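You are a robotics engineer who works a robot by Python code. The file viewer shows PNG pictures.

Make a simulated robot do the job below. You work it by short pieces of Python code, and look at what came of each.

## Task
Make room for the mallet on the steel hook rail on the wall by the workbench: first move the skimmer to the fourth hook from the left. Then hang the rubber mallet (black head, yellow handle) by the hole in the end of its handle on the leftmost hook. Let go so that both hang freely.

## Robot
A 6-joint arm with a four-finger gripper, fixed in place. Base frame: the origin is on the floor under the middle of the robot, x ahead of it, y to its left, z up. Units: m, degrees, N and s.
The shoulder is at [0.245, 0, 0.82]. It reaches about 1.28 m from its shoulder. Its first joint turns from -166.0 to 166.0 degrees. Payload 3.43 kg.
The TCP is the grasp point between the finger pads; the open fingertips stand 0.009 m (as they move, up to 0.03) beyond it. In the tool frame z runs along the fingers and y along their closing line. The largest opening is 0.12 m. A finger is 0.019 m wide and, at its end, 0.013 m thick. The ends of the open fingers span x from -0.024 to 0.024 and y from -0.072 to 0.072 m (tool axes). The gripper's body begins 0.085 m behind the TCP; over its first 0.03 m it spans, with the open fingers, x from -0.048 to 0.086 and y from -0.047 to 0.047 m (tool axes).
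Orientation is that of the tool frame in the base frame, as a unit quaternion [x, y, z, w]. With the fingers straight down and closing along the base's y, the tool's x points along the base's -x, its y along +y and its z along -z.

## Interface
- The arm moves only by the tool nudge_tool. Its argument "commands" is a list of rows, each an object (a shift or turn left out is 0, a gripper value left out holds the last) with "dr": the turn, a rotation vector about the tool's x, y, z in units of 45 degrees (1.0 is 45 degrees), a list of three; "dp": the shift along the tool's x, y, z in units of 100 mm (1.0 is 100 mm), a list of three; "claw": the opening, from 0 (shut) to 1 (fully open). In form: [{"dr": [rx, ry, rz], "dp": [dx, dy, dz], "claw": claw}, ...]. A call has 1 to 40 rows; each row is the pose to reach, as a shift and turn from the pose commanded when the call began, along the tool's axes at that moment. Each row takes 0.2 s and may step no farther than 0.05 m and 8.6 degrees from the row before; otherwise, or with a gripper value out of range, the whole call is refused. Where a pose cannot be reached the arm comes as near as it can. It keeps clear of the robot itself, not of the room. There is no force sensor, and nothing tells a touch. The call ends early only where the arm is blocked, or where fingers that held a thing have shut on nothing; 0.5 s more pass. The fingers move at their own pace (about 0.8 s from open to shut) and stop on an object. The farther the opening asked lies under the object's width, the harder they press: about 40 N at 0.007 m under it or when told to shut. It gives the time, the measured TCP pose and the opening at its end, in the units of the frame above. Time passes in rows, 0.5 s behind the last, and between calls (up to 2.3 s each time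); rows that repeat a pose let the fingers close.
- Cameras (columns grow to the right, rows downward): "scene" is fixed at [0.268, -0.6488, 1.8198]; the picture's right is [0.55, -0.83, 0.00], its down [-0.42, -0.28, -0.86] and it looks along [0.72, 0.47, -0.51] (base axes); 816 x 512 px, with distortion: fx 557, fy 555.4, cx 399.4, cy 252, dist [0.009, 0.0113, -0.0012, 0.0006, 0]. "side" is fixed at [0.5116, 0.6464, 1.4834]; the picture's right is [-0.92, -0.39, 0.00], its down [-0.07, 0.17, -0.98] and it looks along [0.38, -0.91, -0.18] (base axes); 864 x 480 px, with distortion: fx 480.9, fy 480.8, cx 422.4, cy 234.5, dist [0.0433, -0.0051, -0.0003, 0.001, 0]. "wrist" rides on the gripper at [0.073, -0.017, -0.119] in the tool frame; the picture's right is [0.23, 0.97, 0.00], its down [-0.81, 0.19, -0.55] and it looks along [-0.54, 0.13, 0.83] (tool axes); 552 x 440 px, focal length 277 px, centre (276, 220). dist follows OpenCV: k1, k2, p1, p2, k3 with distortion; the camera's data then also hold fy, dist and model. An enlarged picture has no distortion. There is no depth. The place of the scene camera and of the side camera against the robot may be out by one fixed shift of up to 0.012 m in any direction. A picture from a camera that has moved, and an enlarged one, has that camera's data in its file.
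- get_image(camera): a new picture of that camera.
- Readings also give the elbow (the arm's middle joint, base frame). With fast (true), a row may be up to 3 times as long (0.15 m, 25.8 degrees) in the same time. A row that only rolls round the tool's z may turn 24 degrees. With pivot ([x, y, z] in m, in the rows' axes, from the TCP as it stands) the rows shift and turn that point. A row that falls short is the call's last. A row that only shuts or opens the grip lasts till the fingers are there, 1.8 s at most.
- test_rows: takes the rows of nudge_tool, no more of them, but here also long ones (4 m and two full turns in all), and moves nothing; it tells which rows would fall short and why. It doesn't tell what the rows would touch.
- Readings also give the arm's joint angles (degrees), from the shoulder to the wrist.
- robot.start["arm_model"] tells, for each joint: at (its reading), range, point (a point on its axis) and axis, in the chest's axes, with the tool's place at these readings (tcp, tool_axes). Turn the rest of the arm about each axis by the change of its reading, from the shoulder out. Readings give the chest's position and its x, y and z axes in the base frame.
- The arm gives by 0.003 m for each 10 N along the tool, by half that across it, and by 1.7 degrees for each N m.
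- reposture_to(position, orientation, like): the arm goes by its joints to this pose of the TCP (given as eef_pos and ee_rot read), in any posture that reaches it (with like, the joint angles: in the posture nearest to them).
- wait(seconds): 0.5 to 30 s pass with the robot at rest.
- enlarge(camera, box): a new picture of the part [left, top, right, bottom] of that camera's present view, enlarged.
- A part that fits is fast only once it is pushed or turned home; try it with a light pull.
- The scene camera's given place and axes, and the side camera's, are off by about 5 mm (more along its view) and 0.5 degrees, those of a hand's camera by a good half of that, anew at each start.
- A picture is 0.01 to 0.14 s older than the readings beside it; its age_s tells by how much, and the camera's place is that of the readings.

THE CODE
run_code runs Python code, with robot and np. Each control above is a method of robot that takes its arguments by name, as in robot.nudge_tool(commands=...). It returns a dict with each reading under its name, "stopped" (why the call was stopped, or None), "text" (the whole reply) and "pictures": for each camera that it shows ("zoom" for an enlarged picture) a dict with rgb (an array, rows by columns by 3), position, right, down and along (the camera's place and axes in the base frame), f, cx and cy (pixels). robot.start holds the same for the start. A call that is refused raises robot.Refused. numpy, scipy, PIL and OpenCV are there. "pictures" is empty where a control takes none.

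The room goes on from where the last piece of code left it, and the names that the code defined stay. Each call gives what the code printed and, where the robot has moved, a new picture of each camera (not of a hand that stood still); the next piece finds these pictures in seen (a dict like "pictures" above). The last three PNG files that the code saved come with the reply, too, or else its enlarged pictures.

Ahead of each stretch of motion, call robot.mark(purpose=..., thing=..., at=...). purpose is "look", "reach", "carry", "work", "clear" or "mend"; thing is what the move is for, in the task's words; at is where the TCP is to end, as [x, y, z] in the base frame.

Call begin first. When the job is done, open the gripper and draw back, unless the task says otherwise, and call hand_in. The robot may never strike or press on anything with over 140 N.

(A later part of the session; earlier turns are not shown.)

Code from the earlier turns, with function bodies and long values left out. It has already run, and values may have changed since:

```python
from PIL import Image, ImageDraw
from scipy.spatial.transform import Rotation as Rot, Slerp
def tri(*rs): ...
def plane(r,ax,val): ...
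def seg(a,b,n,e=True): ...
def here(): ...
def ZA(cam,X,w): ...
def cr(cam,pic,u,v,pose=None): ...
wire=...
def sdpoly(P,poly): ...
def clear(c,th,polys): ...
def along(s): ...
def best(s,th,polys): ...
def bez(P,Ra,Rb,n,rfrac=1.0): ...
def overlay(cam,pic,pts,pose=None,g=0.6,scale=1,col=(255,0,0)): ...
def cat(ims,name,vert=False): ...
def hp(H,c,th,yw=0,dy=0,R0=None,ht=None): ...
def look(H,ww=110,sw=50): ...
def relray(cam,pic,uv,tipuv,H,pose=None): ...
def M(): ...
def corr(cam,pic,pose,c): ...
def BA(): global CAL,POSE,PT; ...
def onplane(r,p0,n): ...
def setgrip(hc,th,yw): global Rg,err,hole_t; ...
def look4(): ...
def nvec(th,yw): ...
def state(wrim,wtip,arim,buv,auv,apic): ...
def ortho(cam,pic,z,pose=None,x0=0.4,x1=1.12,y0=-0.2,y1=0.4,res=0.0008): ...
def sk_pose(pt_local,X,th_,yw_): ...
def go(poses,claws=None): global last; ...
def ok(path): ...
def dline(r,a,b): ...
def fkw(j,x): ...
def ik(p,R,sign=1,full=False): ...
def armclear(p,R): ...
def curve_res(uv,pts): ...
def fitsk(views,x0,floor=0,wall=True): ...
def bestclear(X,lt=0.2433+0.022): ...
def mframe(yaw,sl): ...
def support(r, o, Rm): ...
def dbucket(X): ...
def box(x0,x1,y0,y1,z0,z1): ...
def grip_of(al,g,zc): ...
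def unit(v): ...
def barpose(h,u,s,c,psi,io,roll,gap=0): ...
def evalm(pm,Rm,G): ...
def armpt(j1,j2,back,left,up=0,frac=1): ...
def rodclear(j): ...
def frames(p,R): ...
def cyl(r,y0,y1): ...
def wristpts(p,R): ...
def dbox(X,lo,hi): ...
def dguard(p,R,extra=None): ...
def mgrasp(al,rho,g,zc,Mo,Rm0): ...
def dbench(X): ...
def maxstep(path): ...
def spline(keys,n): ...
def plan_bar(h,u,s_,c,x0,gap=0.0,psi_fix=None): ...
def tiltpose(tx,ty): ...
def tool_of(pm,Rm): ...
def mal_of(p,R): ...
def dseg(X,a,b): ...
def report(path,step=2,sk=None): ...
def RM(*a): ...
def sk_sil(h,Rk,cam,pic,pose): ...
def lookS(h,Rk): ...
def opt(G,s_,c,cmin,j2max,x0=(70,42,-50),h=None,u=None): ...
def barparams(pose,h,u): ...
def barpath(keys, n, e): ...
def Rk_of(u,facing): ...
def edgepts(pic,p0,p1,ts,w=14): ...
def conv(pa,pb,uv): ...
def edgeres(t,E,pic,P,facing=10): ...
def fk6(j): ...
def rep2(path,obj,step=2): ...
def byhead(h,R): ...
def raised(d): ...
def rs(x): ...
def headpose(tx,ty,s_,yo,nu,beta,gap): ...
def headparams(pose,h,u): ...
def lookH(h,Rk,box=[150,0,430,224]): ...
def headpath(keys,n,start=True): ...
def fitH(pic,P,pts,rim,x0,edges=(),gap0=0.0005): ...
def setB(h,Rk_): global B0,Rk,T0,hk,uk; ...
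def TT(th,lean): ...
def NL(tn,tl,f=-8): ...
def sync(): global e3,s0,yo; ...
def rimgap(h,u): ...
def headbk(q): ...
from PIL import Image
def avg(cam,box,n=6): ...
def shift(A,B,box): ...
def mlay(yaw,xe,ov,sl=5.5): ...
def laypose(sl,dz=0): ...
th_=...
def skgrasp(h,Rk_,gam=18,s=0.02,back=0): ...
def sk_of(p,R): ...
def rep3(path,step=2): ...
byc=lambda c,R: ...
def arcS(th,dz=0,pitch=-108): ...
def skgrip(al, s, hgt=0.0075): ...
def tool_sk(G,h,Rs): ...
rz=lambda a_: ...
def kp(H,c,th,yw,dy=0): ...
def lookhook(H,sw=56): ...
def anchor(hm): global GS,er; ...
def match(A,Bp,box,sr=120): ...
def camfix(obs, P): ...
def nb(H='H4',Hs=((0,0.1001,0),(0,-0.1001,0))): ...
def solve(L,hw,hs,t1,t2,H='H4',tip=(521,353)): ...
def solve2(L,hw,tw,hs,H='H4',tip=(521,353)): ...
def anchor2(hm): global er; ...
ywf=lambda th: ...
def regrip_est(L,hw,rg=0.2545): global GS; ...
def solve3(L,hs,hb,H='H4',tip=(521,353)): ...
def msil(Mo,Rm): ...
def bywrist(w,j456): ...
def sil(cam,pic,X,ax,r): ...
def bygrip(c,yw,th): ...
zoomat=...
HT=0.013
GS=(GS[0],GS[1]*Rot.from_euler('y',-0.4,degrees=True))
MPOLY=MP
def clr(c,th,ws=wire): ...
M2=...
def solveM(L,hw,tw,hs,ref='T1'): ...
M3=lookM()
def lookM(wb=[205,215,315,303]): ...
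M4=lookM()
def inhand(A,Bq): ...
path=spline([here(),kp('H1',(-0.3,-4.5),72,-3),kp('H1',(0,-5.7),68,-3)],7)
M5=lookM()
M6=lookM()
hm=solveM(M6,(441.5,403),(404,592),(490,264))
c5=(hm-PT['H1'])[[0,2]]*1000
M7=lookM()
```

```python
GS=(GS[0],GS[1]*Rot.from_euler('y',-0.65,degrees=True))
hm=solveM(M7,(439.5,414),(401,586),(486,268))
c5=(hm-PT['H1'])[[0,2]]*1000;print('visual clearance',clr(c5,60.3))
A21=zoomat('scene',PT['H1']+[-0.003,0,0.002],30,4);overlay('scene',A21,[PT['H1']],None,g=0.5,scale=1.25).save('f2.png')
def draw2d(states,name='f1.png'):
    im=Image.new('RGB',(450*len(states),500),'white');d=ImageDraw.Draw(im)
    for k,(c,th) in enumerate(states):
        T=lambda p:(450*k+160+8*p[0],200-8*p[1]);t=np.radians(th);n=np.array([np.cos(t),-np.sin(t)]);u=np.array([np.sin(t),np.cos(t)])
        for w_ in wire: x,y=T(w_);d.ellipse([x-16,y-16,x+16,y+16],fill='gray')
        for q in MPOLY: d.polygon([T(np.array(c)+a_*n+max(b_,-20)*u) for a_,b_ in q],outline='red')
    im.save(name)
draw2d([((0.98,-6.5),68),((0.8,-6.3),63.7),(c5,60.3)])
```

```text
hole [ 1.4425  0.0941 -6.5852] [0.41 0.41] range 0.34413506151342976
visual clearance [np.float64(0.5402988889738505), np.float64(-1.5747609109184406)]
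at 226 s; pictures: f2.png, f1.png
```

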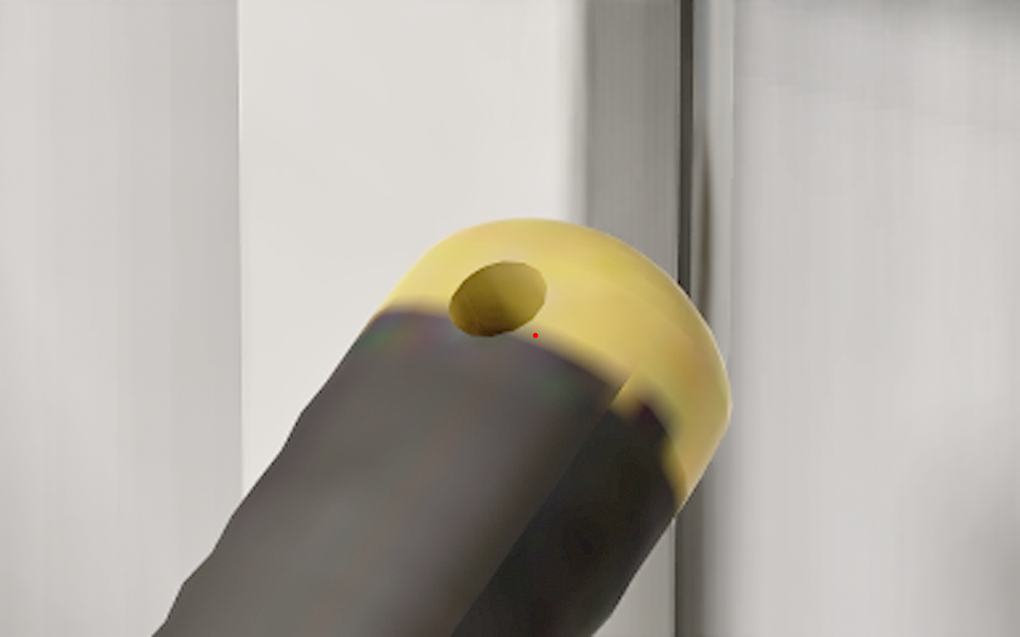

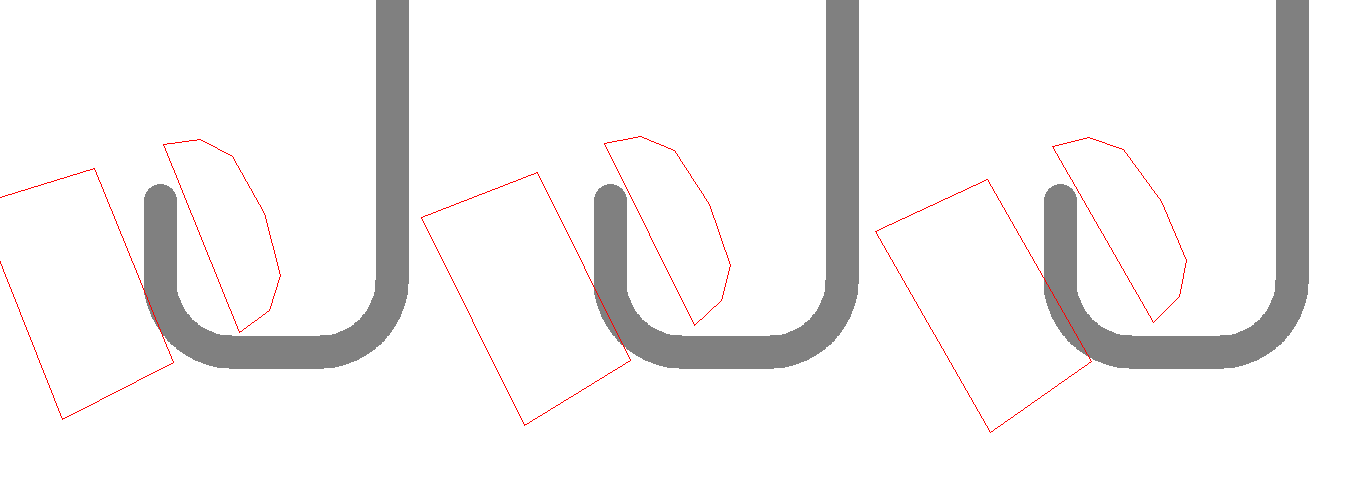

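```python
AE=zoomat('scene',PT['H1']+[0.037,0.05,0.038],40,2)
rE=relray('wrist',M2['w'],(644/2,662/2),(273/2,679/2),'T1',M2['P']);PT['E']=plane(rE,0,PT['H1'][0]+0.0375);print((PT['E']-PT['H1'])*1000)
overlay('scene',AE,[PT['E']]+[PT['E']+0.006*np.array([np.cos(t),0,np.sin(t)]) for t in th_],None,g=0.6).save('f2.png')
ims=[]
for L,uv in [(M2,(644,662)),(M3,(622,752)),(M4,(767,624)),(M5,(755,604)),(M6,(765,579)),(M7,(762,573))]:
    im=overlay('wrist',L['w'],[],None,g=0.6,scale=2).crop((uv[0]-50,uv[1]-60,uv[0]+30,uv[1]+60)).resize((240,360),Image.BICUBIC);ImageDraw.Draw(im).ellipse([148,178,152,182],fill='red');ims.append(im)
im=Image.new('RGB',(1440,360));[im.paste(x,(240*i,0)) for i,x in enumerate(ims)];im.save('f1.png')
for L,hw,tw,hs in [(M2,(292,546),(644,662),(508,124)),(M3,(292,548),(622,752),(502,234)),(M4,(442,399),(767,624),(498,229)),(M5,(441.5,400.5),(755,604),(487,258)),(M6,(441.5,403),(765,579),(490,264)),(M7,(439.5,414),(762,573),(486,268))]: solveM(L,hw,tw,hs,'E')
```

```text
[37.5    50.0321 35.8121]
hole [-0.9173 -0.4372 18.032 ] [0.05 0.05] range 0.34356575388424165
hole [-0.769   0.4123  4.689 ] [0.24 0.24] range 0.34393190590011974
hole [-0.4259 -0.1354 -2.9533] [0.1 0.1] range 0.3440832498477417
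hole [ 0.7486  1.0429 -6.1047] [0.13 0.13] range 0.3433186806353291
hole [ 0.214  -0.3534 -5.6433] [0.21 0.21] range 0.3433370999012561
hole [ 0.3916 -0.1304 -5.8525] [0.1 0.1] range 0.34364058283046794
at 226 s; pictures: f2.png, f1.png
```

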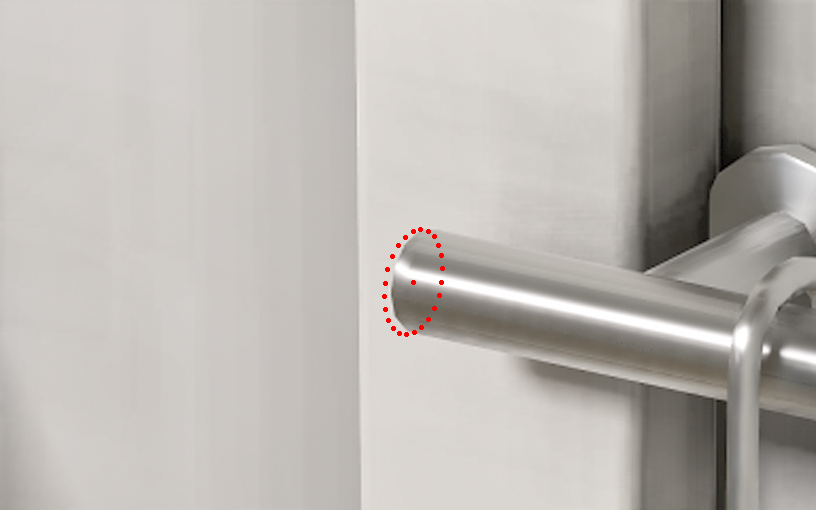

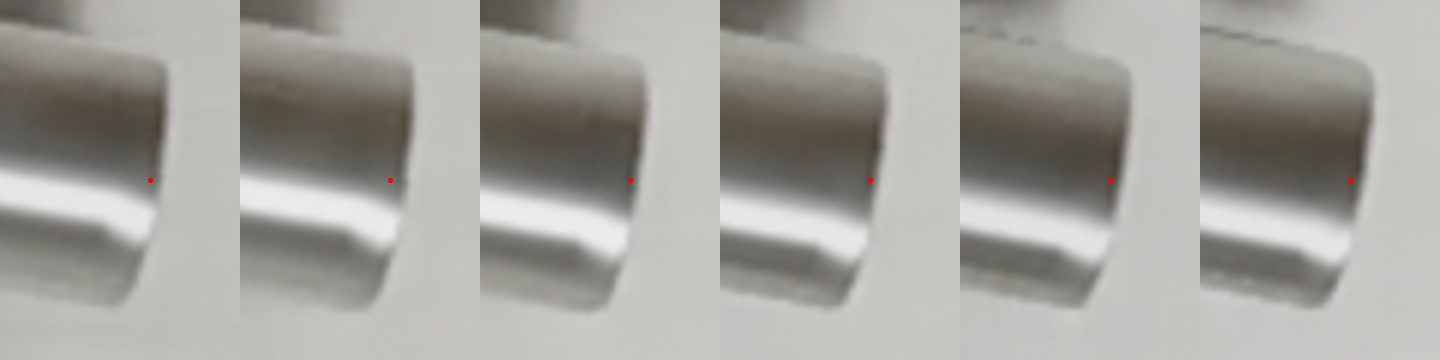

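```python
PT['E']=PT['E']+np.array([0,0.0002,0])
hm=solveM(M7,(439.5,414),(762,573),(486,268),'E');regrip_est(M7,(439.5,414),0.3436);anchor2(hm)
p,R=here();Rs=R*GS[1];un=Rs.apply([0,0,1]);nn=Rs.apply([1,0,0]);print(un,nn)
robot.mark(purpose='work',thing='rubber mallet',at=list(map(float,p-0.002*un+0.0005*nn)))
SB7=avg('side',[400,170,520,270],2)
go(seg(here(),(p-0.002*un+0.0005*nn,R),4));M8=lookM();print('flare shift px',inhand(M7,M8))
SB8=avg('side',[400,170,520,270],2)
print('scene shift of hole (px, 8.9/mm)',match(M7['a'],M8['a'],(340,160,450,250))[0]*1.25)
```

```text
hole [ 0.4973  0.0088 -5.8651] [0.17 0.17] range 0.34376099939964305
er [ 1.1749 -1.935   0.2478]
[ 0.8679 -0.0455  0.4947] [ 0.494  -0.0259 -0.8691]
stopped None pos [ 0.8402 -0.1411  1.3785] err mm [ 4.2806 -1.9656  2.3984] rot err [-0.0694 -0.1004 -0.1182] w 0.0228 [20.4, -16.0, 0.0, 67.1, 39.9, 25.9, -43.0]
hole rel tip [ 1.9414 -0.226  -4.7972] euler [-3.0817 60.2461 -0.0737] pred px [439.5 414. ]
flare shift px (array([-0.5098,  2.3548], dtype=float32), 0.9960314910674002)
scene shift of hole (px, 8.9/mm) [0.0846 0.2428]
at 227 s; pictures: scene, wrist, side, f1.png, f2.png, f3.png
```

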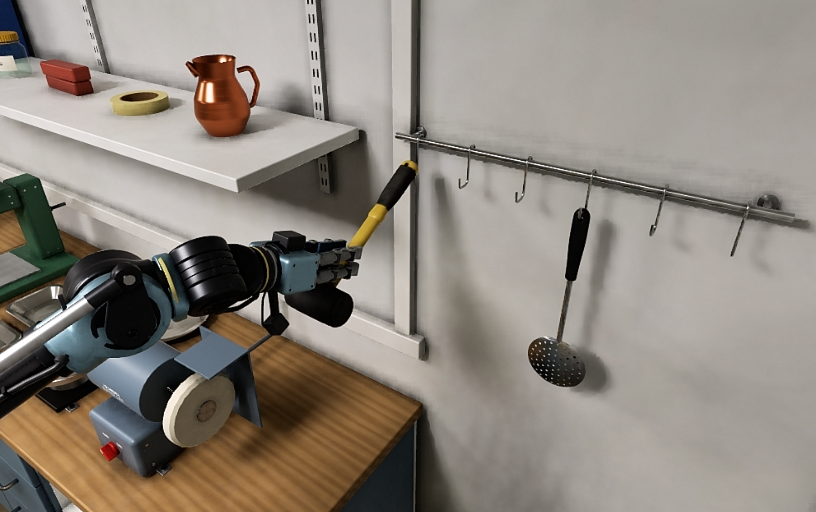

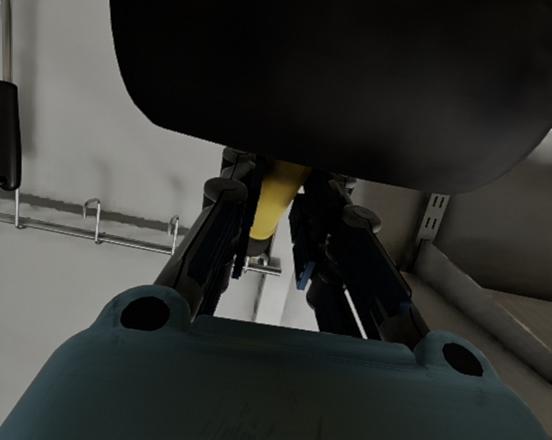

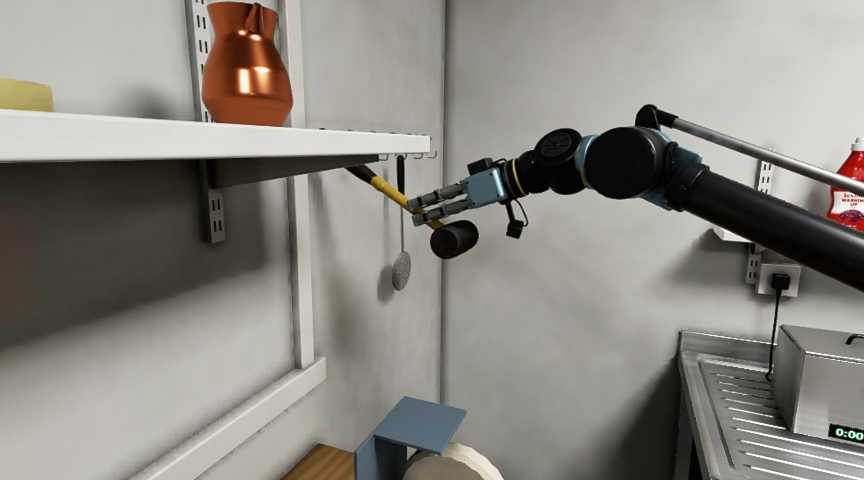

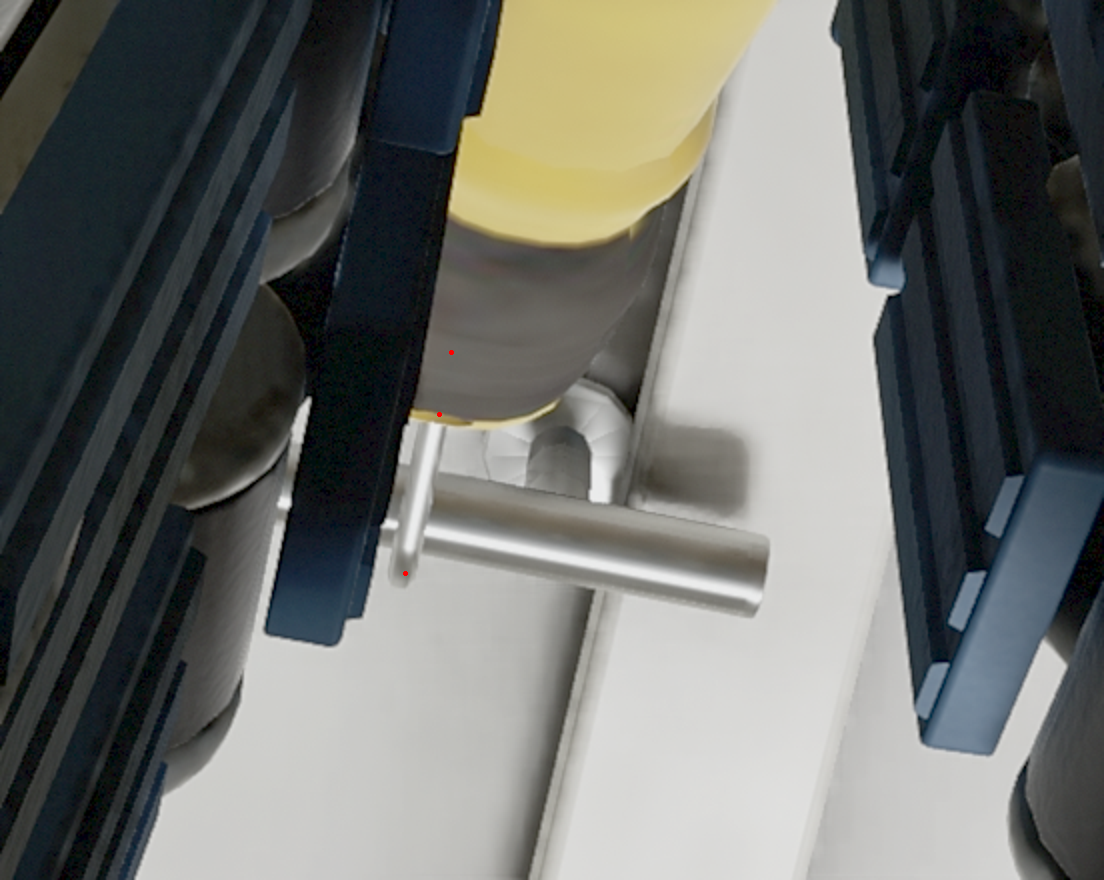

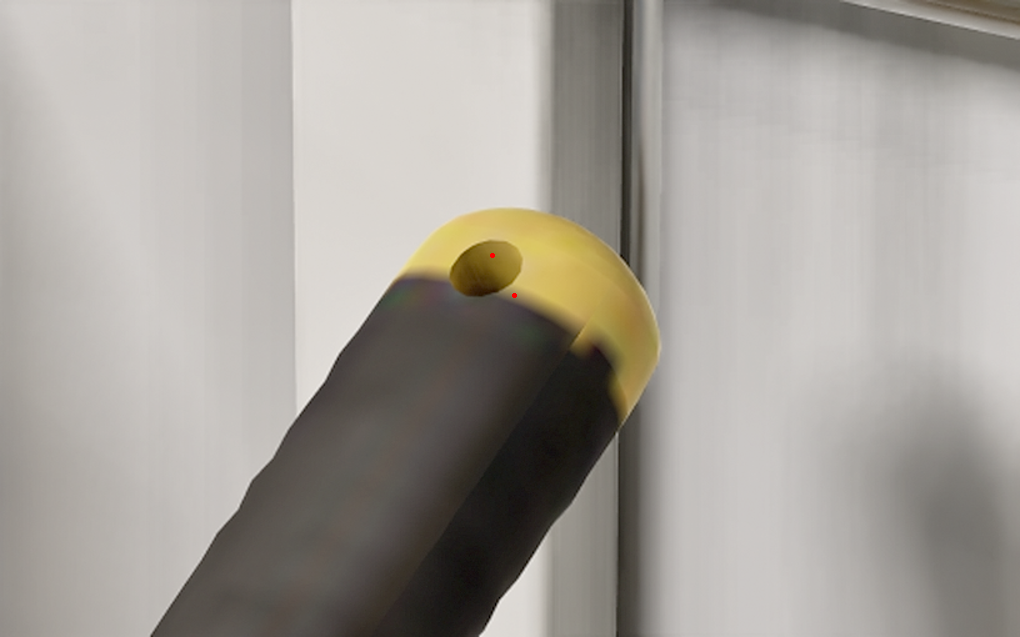

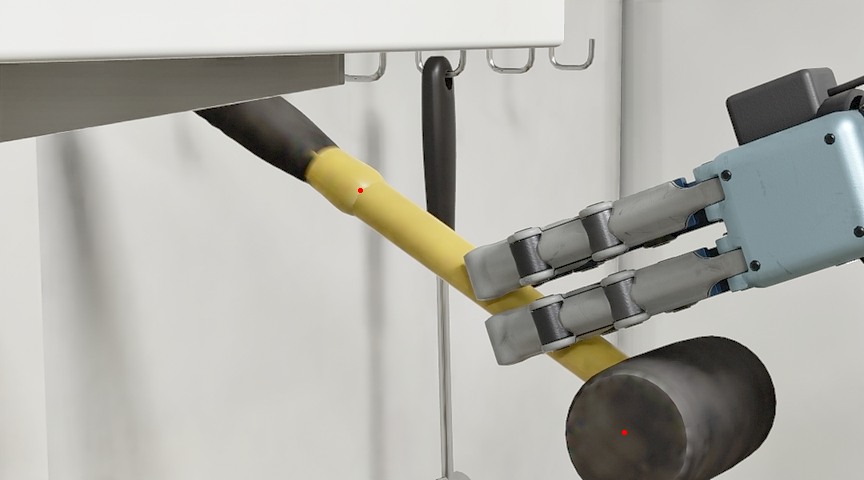

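```python
def sideshift(Aq,Bq):
    return 'head',match(Aq,Bq,(250,240,470,430))[0]/ (Aq['f']/800),'hand',match(Aq,Bq,(330,20,620,170))[0]/(Aq['f']/830)
print(SB7['f'],sideshift(SB7,SB8));overlay('side',SB8,[],None,g=0.5).save('f4.png')
p,R=here()
go(seg(here(),(p+0.004*un,R),5));M9=lookM();print('flare shift px',inhand(M8,M9))
SB9=avg('side',[400,170,520,270],2);print(sideshift(SB8,SB9))
print('scene shift of hole (px, 8.9/mm)',match(M8['a'],M9['a'],(340,160,450,250))[0]*1.25)
```

```text
2309.2 ('head', array([-0.4443,  0.7856]), 'hand', array([-0.2894,  0.7807]))
stopped None pos [ 0.8385 -0.1435  1.3788] err mm [-0.8908 -4.1837  0.7196] rot err [ 0.0068  0.311  -0.2125] w 0.0228 [20.4, -15.9, 0.0, 66.8, 39.4, 26.2, -42.5]
hole rel tip [ 0.8554 -3.0548 -5.865 ] euler [-3.2068 60.661  -0.0116] pred px [439.5 414. ]
flare shift px (array([-0.1325,  1.3174], dtype=float32), 0.9992824715393536)
('head', array([ 0.8649, -1.2674]), 'hand', array([ 0.4859, -1.6375]))
scene shift of hole (px, 8.9/mm) [1.8069 0.302 ]
at 228 s; pictures: scene, wrist, side, f1.png, f2.png, f3.png
```

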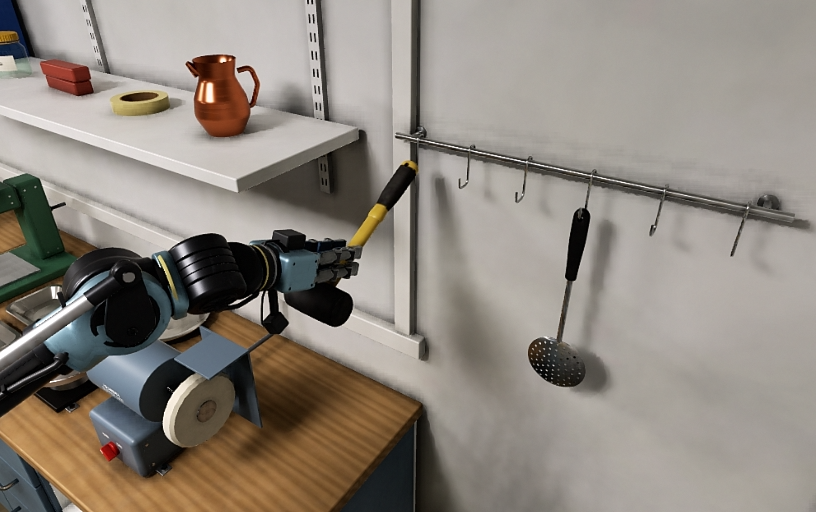

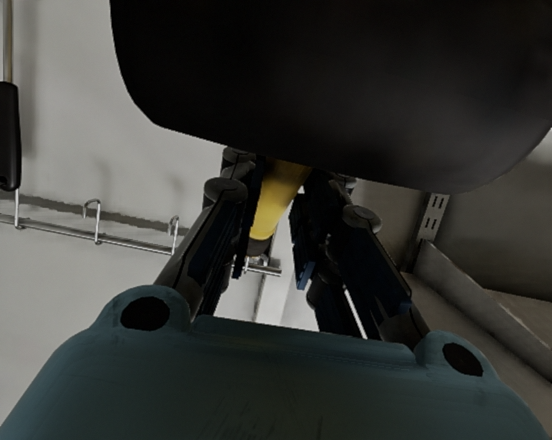

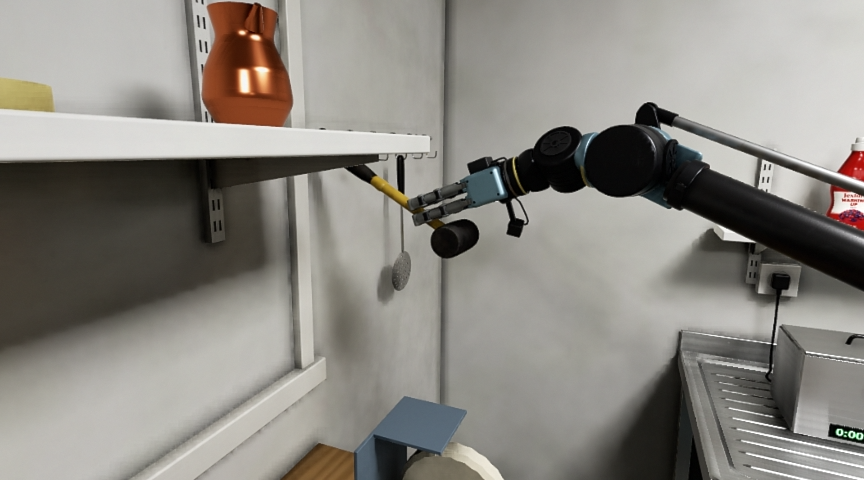

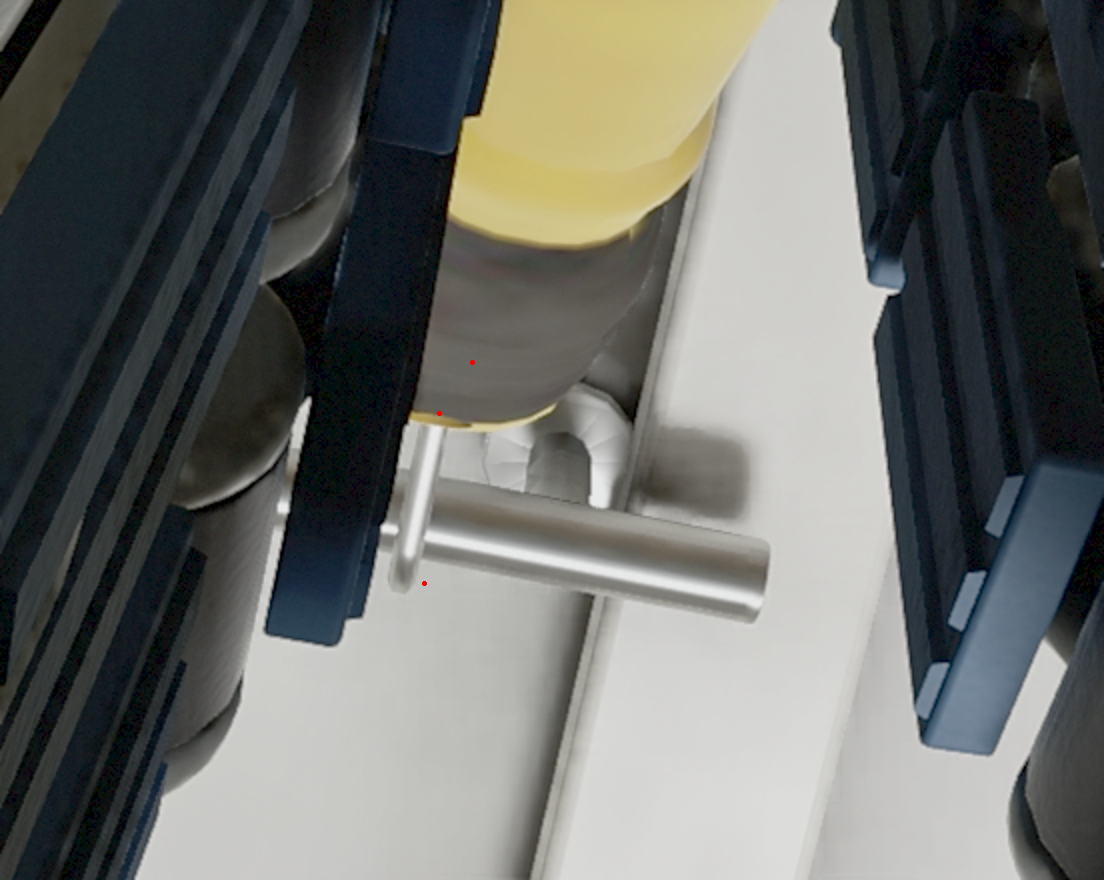

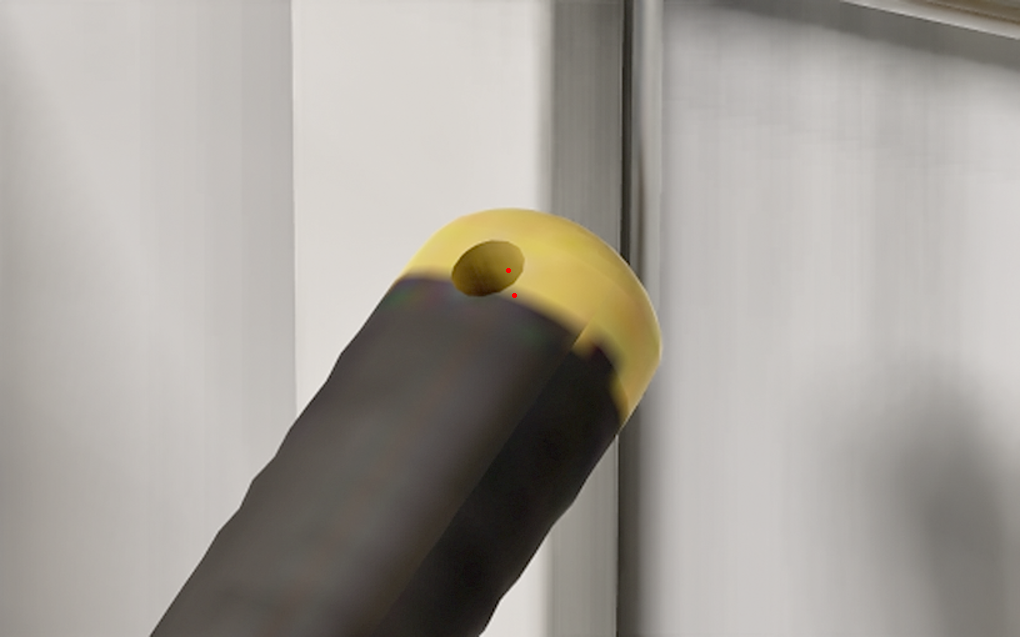

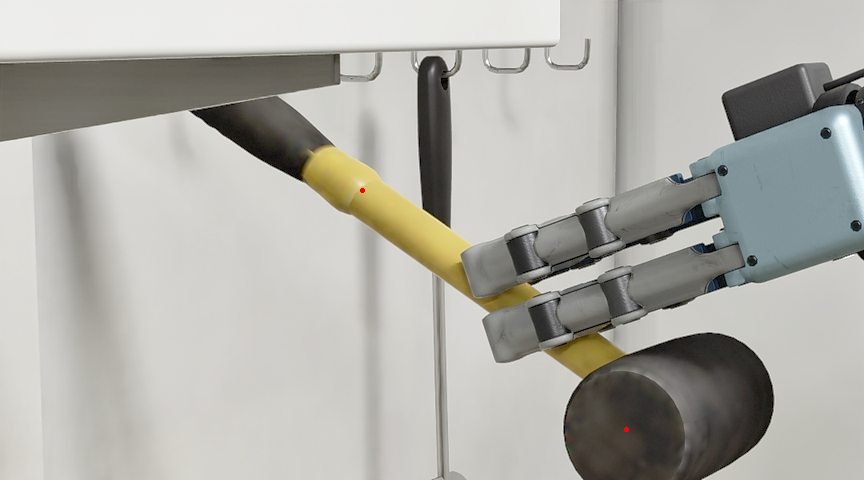

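```python
GS=(GS[0],GS[1]*Rot.from_euler('y',-0.2,degrees=True));regrip_est(M9,(438.5,419),0.3436);er=np.array([0.4,-2.0,-0.9])/1000
tg=kp('H1',(0.3,-6.8),68,-3);robot.mark(purpose='work',thing='rubber mallet',at=list(map(float,tg[0])))
go(spline([here(),kp('H1',(0.1,-5.9),62.5,-3),tg],7));M10=lookM();print('flare shift px',inhand(M9,M10))
def railend(L,L0=M7,uv0=(762.5,573)):
    d_,c_=match(L0['w'],L['w'],(uv0[0]/2-45,uv0[1]/2-27,uv0[0]/2+14,uv0[1]/2+28));return np.array(uv0)+2*d_
print(railend(M10),railend(M5))
```

```text
stopped None pos [ 0.8264 -0.1415  1.4046] err mm [-1.4444 -2.8816  0.8572] rot err [ 0.089  -0.1602 -0.2834] w 0.0228 [20.5, -12.8, 0.0, 59.9, 30.1, 32.1, -34.1]
hole rel tip [-1.7673 -1.9613 -4.5026] euler [-3.3231 67.845   0.1055] pred px [438.5 419. ]
flare shift px (array([-1.7492, 11.4764], dtype=float32), 0.9947883445338119)
[769.2752 617.0022] [754.0649 603.1955]
at 230 s; pictures: scene, wrist, side, f1.png, f2.png, f3.png
```

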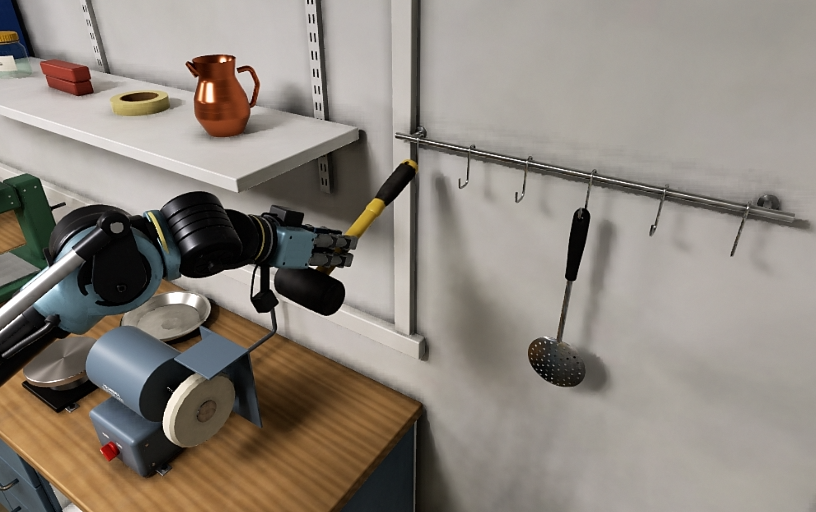

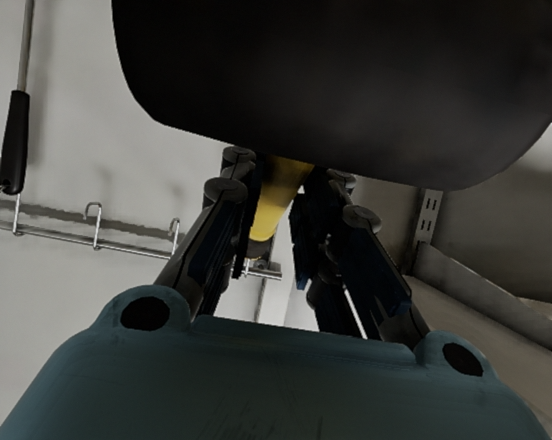

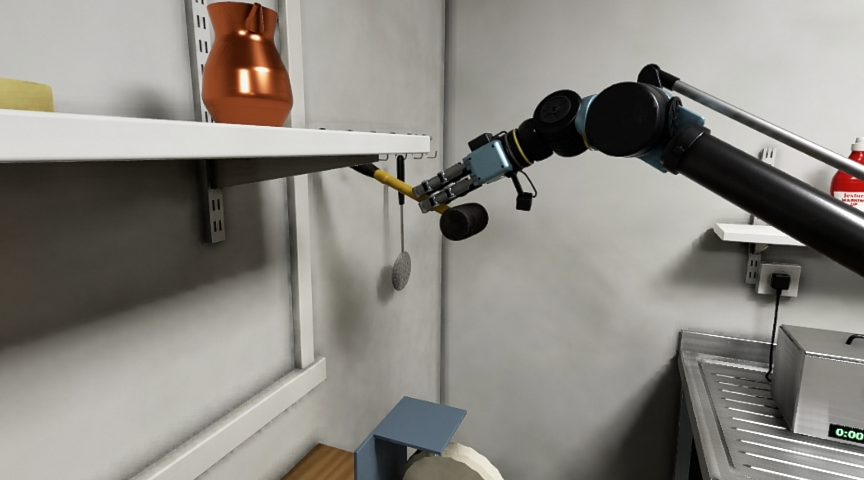

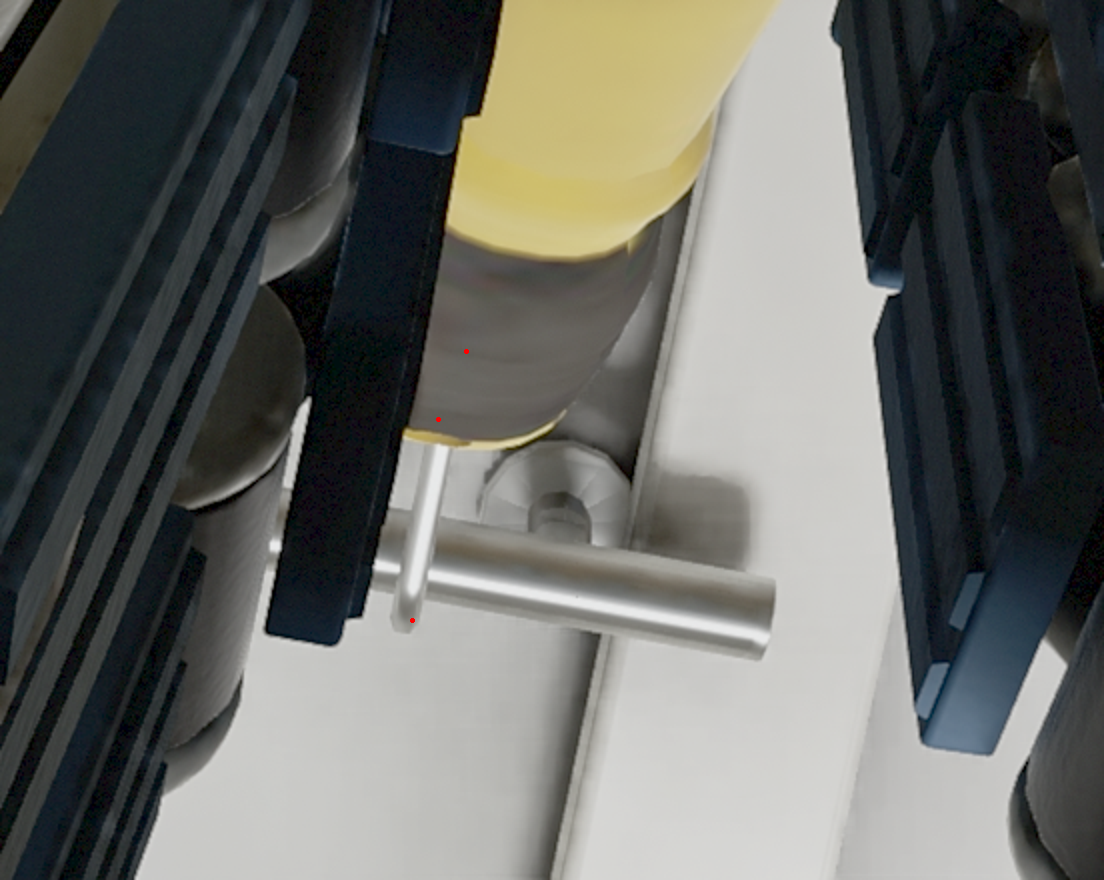

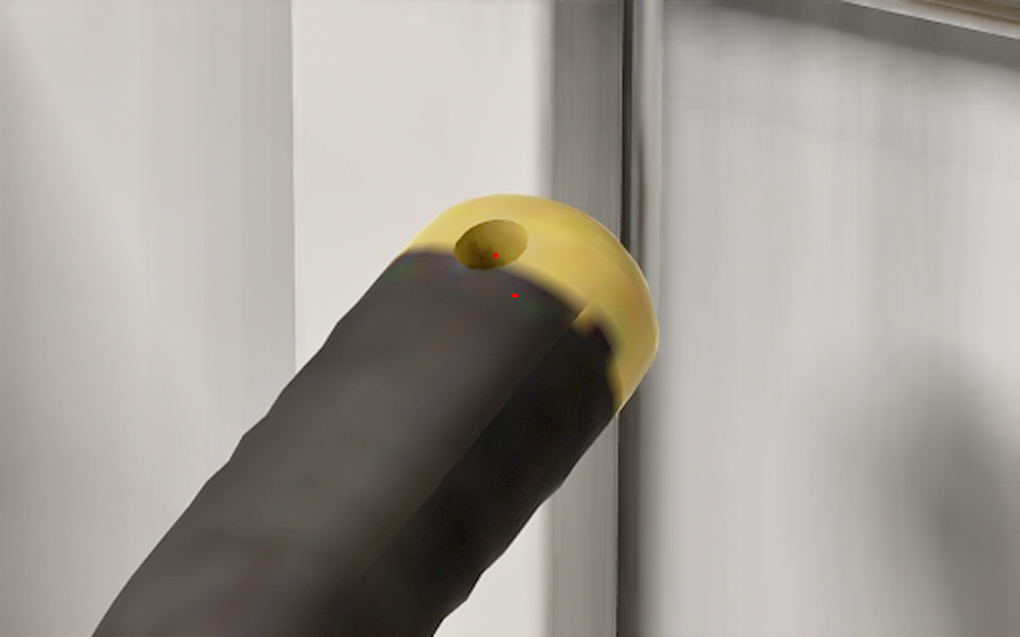

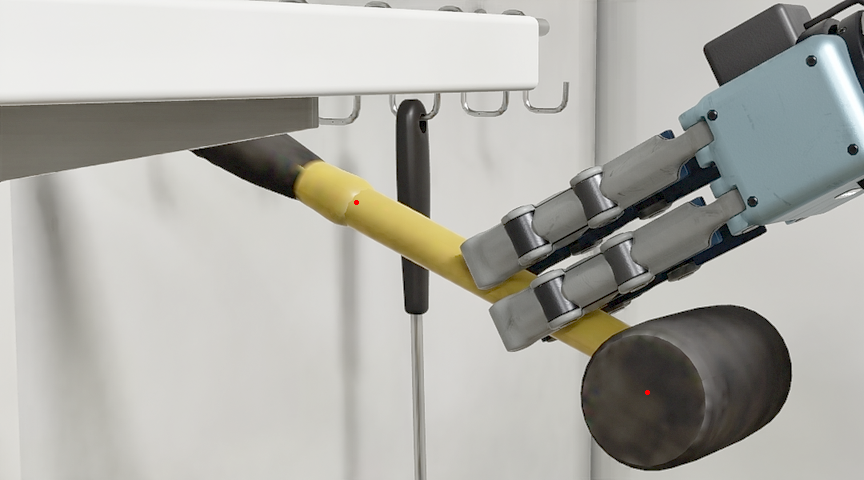

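```python
GS=(GS[0],GS[1]*Rot.from_euler('y',-0.65,degrees=True))
hm=solveM(M10,(435.5,436),railend(M10),(491,244),'E');c10=(hm-PT['H1'])[[0,2]]*1000;print(clr(c10,67.3))
sts=[]
for L,hw,hs,th in [(M4,(442,399),(498,229),76),(M5,(441.5,400.5),(487,258),68),(M6,(441.5,403),(490,264),63.7),(M7,(439.5,414),(486,268),60.4),(M9,(438.5,419),(488,268),60.6),(M10,(435.5,436),(491,244),67.3)]:
    rw=relray('wrist',L['w'],np.array(hw)/2,railend(L)/2,'E',L['P']);X,e_=tri(rw,cr('scene',L['a'],hs[0]/1.25,hs[1]/1.25));c=(X-mframe(-3,th-90).apply([-HT,0,0])-PT['H1'])*1000
    print(th,c,np.round(e_[0]*1000,2),np.round(np.linalg.norm(X-rw[0]),4),np.round(clr(c[[0,2]],th),2));sts.append((c[[0,2]],th))
draw2d([sts[1],sts[3],sts[5]])
Hk=zoomat('side',PT['H4']+[0.0145,-0.1,-0.012],24,4);overlay('side',Hk,[PT['H4']+np.array([w_[0],-100.1,w_[1]])/1000 for w_ in wire[::6]],None,g=0.7,scale=1.4).save('f2.png')
```

```text
hole [-1.3158 -0.9874 -3.2189] [0.09 0.09] range 0.34427859187867466
[np.float64(0.0939155271775638), np.float64(0.4511722246793939)]
76 [-0.5172  0.0081 -2.8534] 0.28 0.3441 [1.36 1.06]
68 [ 0.8355  1.2652 -6.1214] 0.28 0.3435 [ 0.81 -0.33]
63.7 [ 0.1509 -0.2017 -5.6612] 0.3 0.3434 [ 0.18 -0.44]
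60.4 [ 0.4517 -0.0378 -5.8539] 0.15 0.3437 [ 0.05 -1.06]
60.6 [ 0.7929  0.0098 -5.9491] 0.24 0.3439 [ 0.32 -1.29]
67.3 [-1.3376 -0.9818 -3.2281] 0.09 0.3443 [0.07 0.47]
at 230 s; pictures: f1.png, f2.png
```

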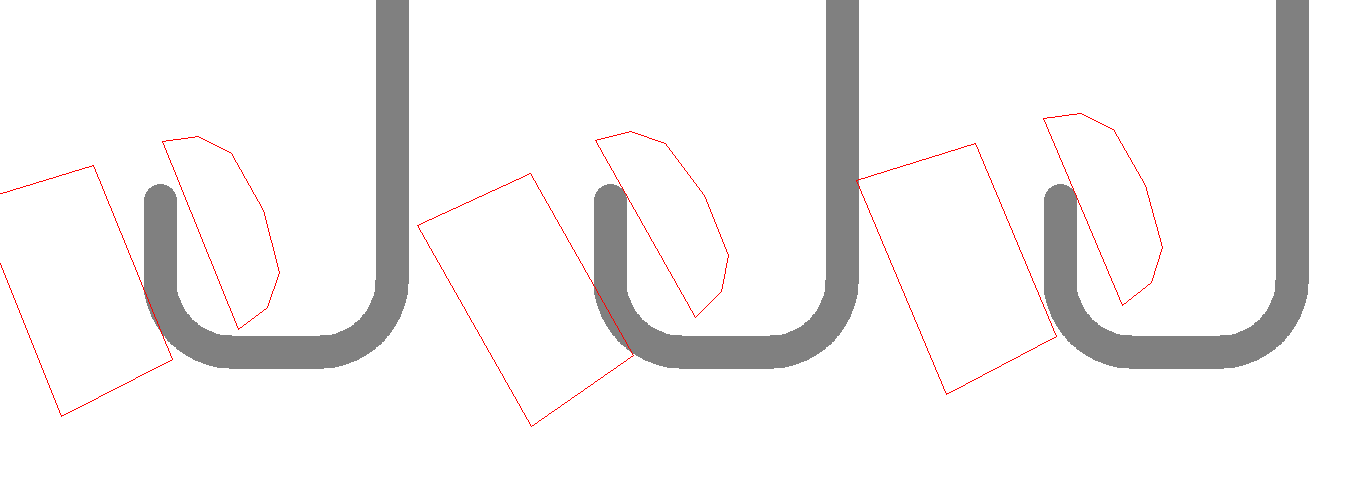

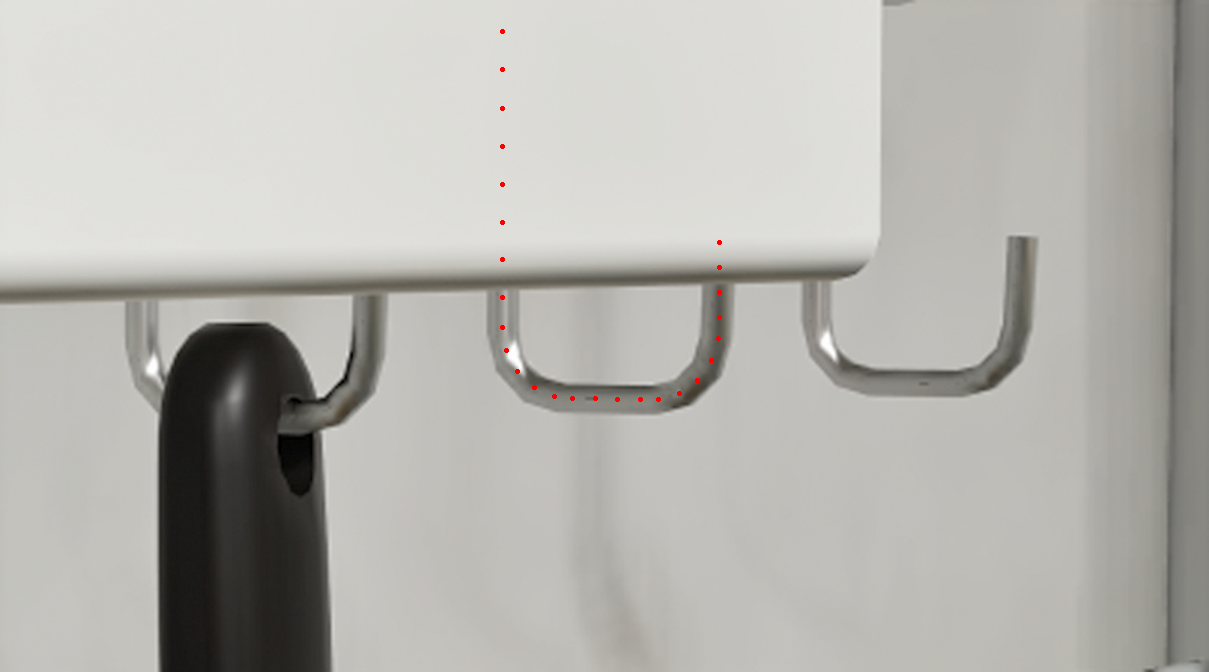

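```python
regrip_est(M10,(435.5,436),0.3438);er=np.array([0.5,-2.0,-0.9])/1000
for c,th in [((1.0,-5.5),66),((2.0,-6.3),62),((2.8,-7.0),59),((4.2,-8.3),54),((5.8,-9.3),48),((7.2,-10),42),((9,-11),35)]: print(c,th,np.round(clr(np.array(c),th),2))
tg=kp('H1',(2.2,-6.4),62,-3);robot.mark(purpose='work',thing='rubber mallet',at=list(map(float,tg[0])))
go(spline([here(),kp('H1',(1.0,-5.3),65.5,-3),tg],7));M11=lookM();print('flare shift px',inhand(M10,M11))
```

```text
(1.0, -5.5) 66 [ 1.23 -0.97]
(2.0, -6.3) 62 [ 1.36 -2.01]
(2.8, -7.0) 59 [ 1.34 -2.68]
(4.2, -8.3) 54 [ 1.07 -3.56]
(5.8, -9.3) 48 [ 0.64 -4.54]
(7.2, -10) 42 [-0.06 -5.24]
(9, -11) 35 [-0.79 -5.63]
stopped None pos [ 0.8358 -0.1411  1.3847] err mm [-0.826  -2.0781  0.9599] rot err [ 0.2472  0.0314 -0.2756] w 0.0228 [20.4, -15.0, 0.0, 64.9, 36.1, 27.9, -39.2]
hole rel tip [ 0.8732 -1.3561 -4.6866] euler [-3.4058 62.0452  0.2775] pred px [435.5 436. ]
flare shift px (array([-0.6376,  2.3225], dtype=float32), 0.9906290831121144)
at 231 s; pictures: scene, wrist, side, f1.png, f2.png, f3.png
```

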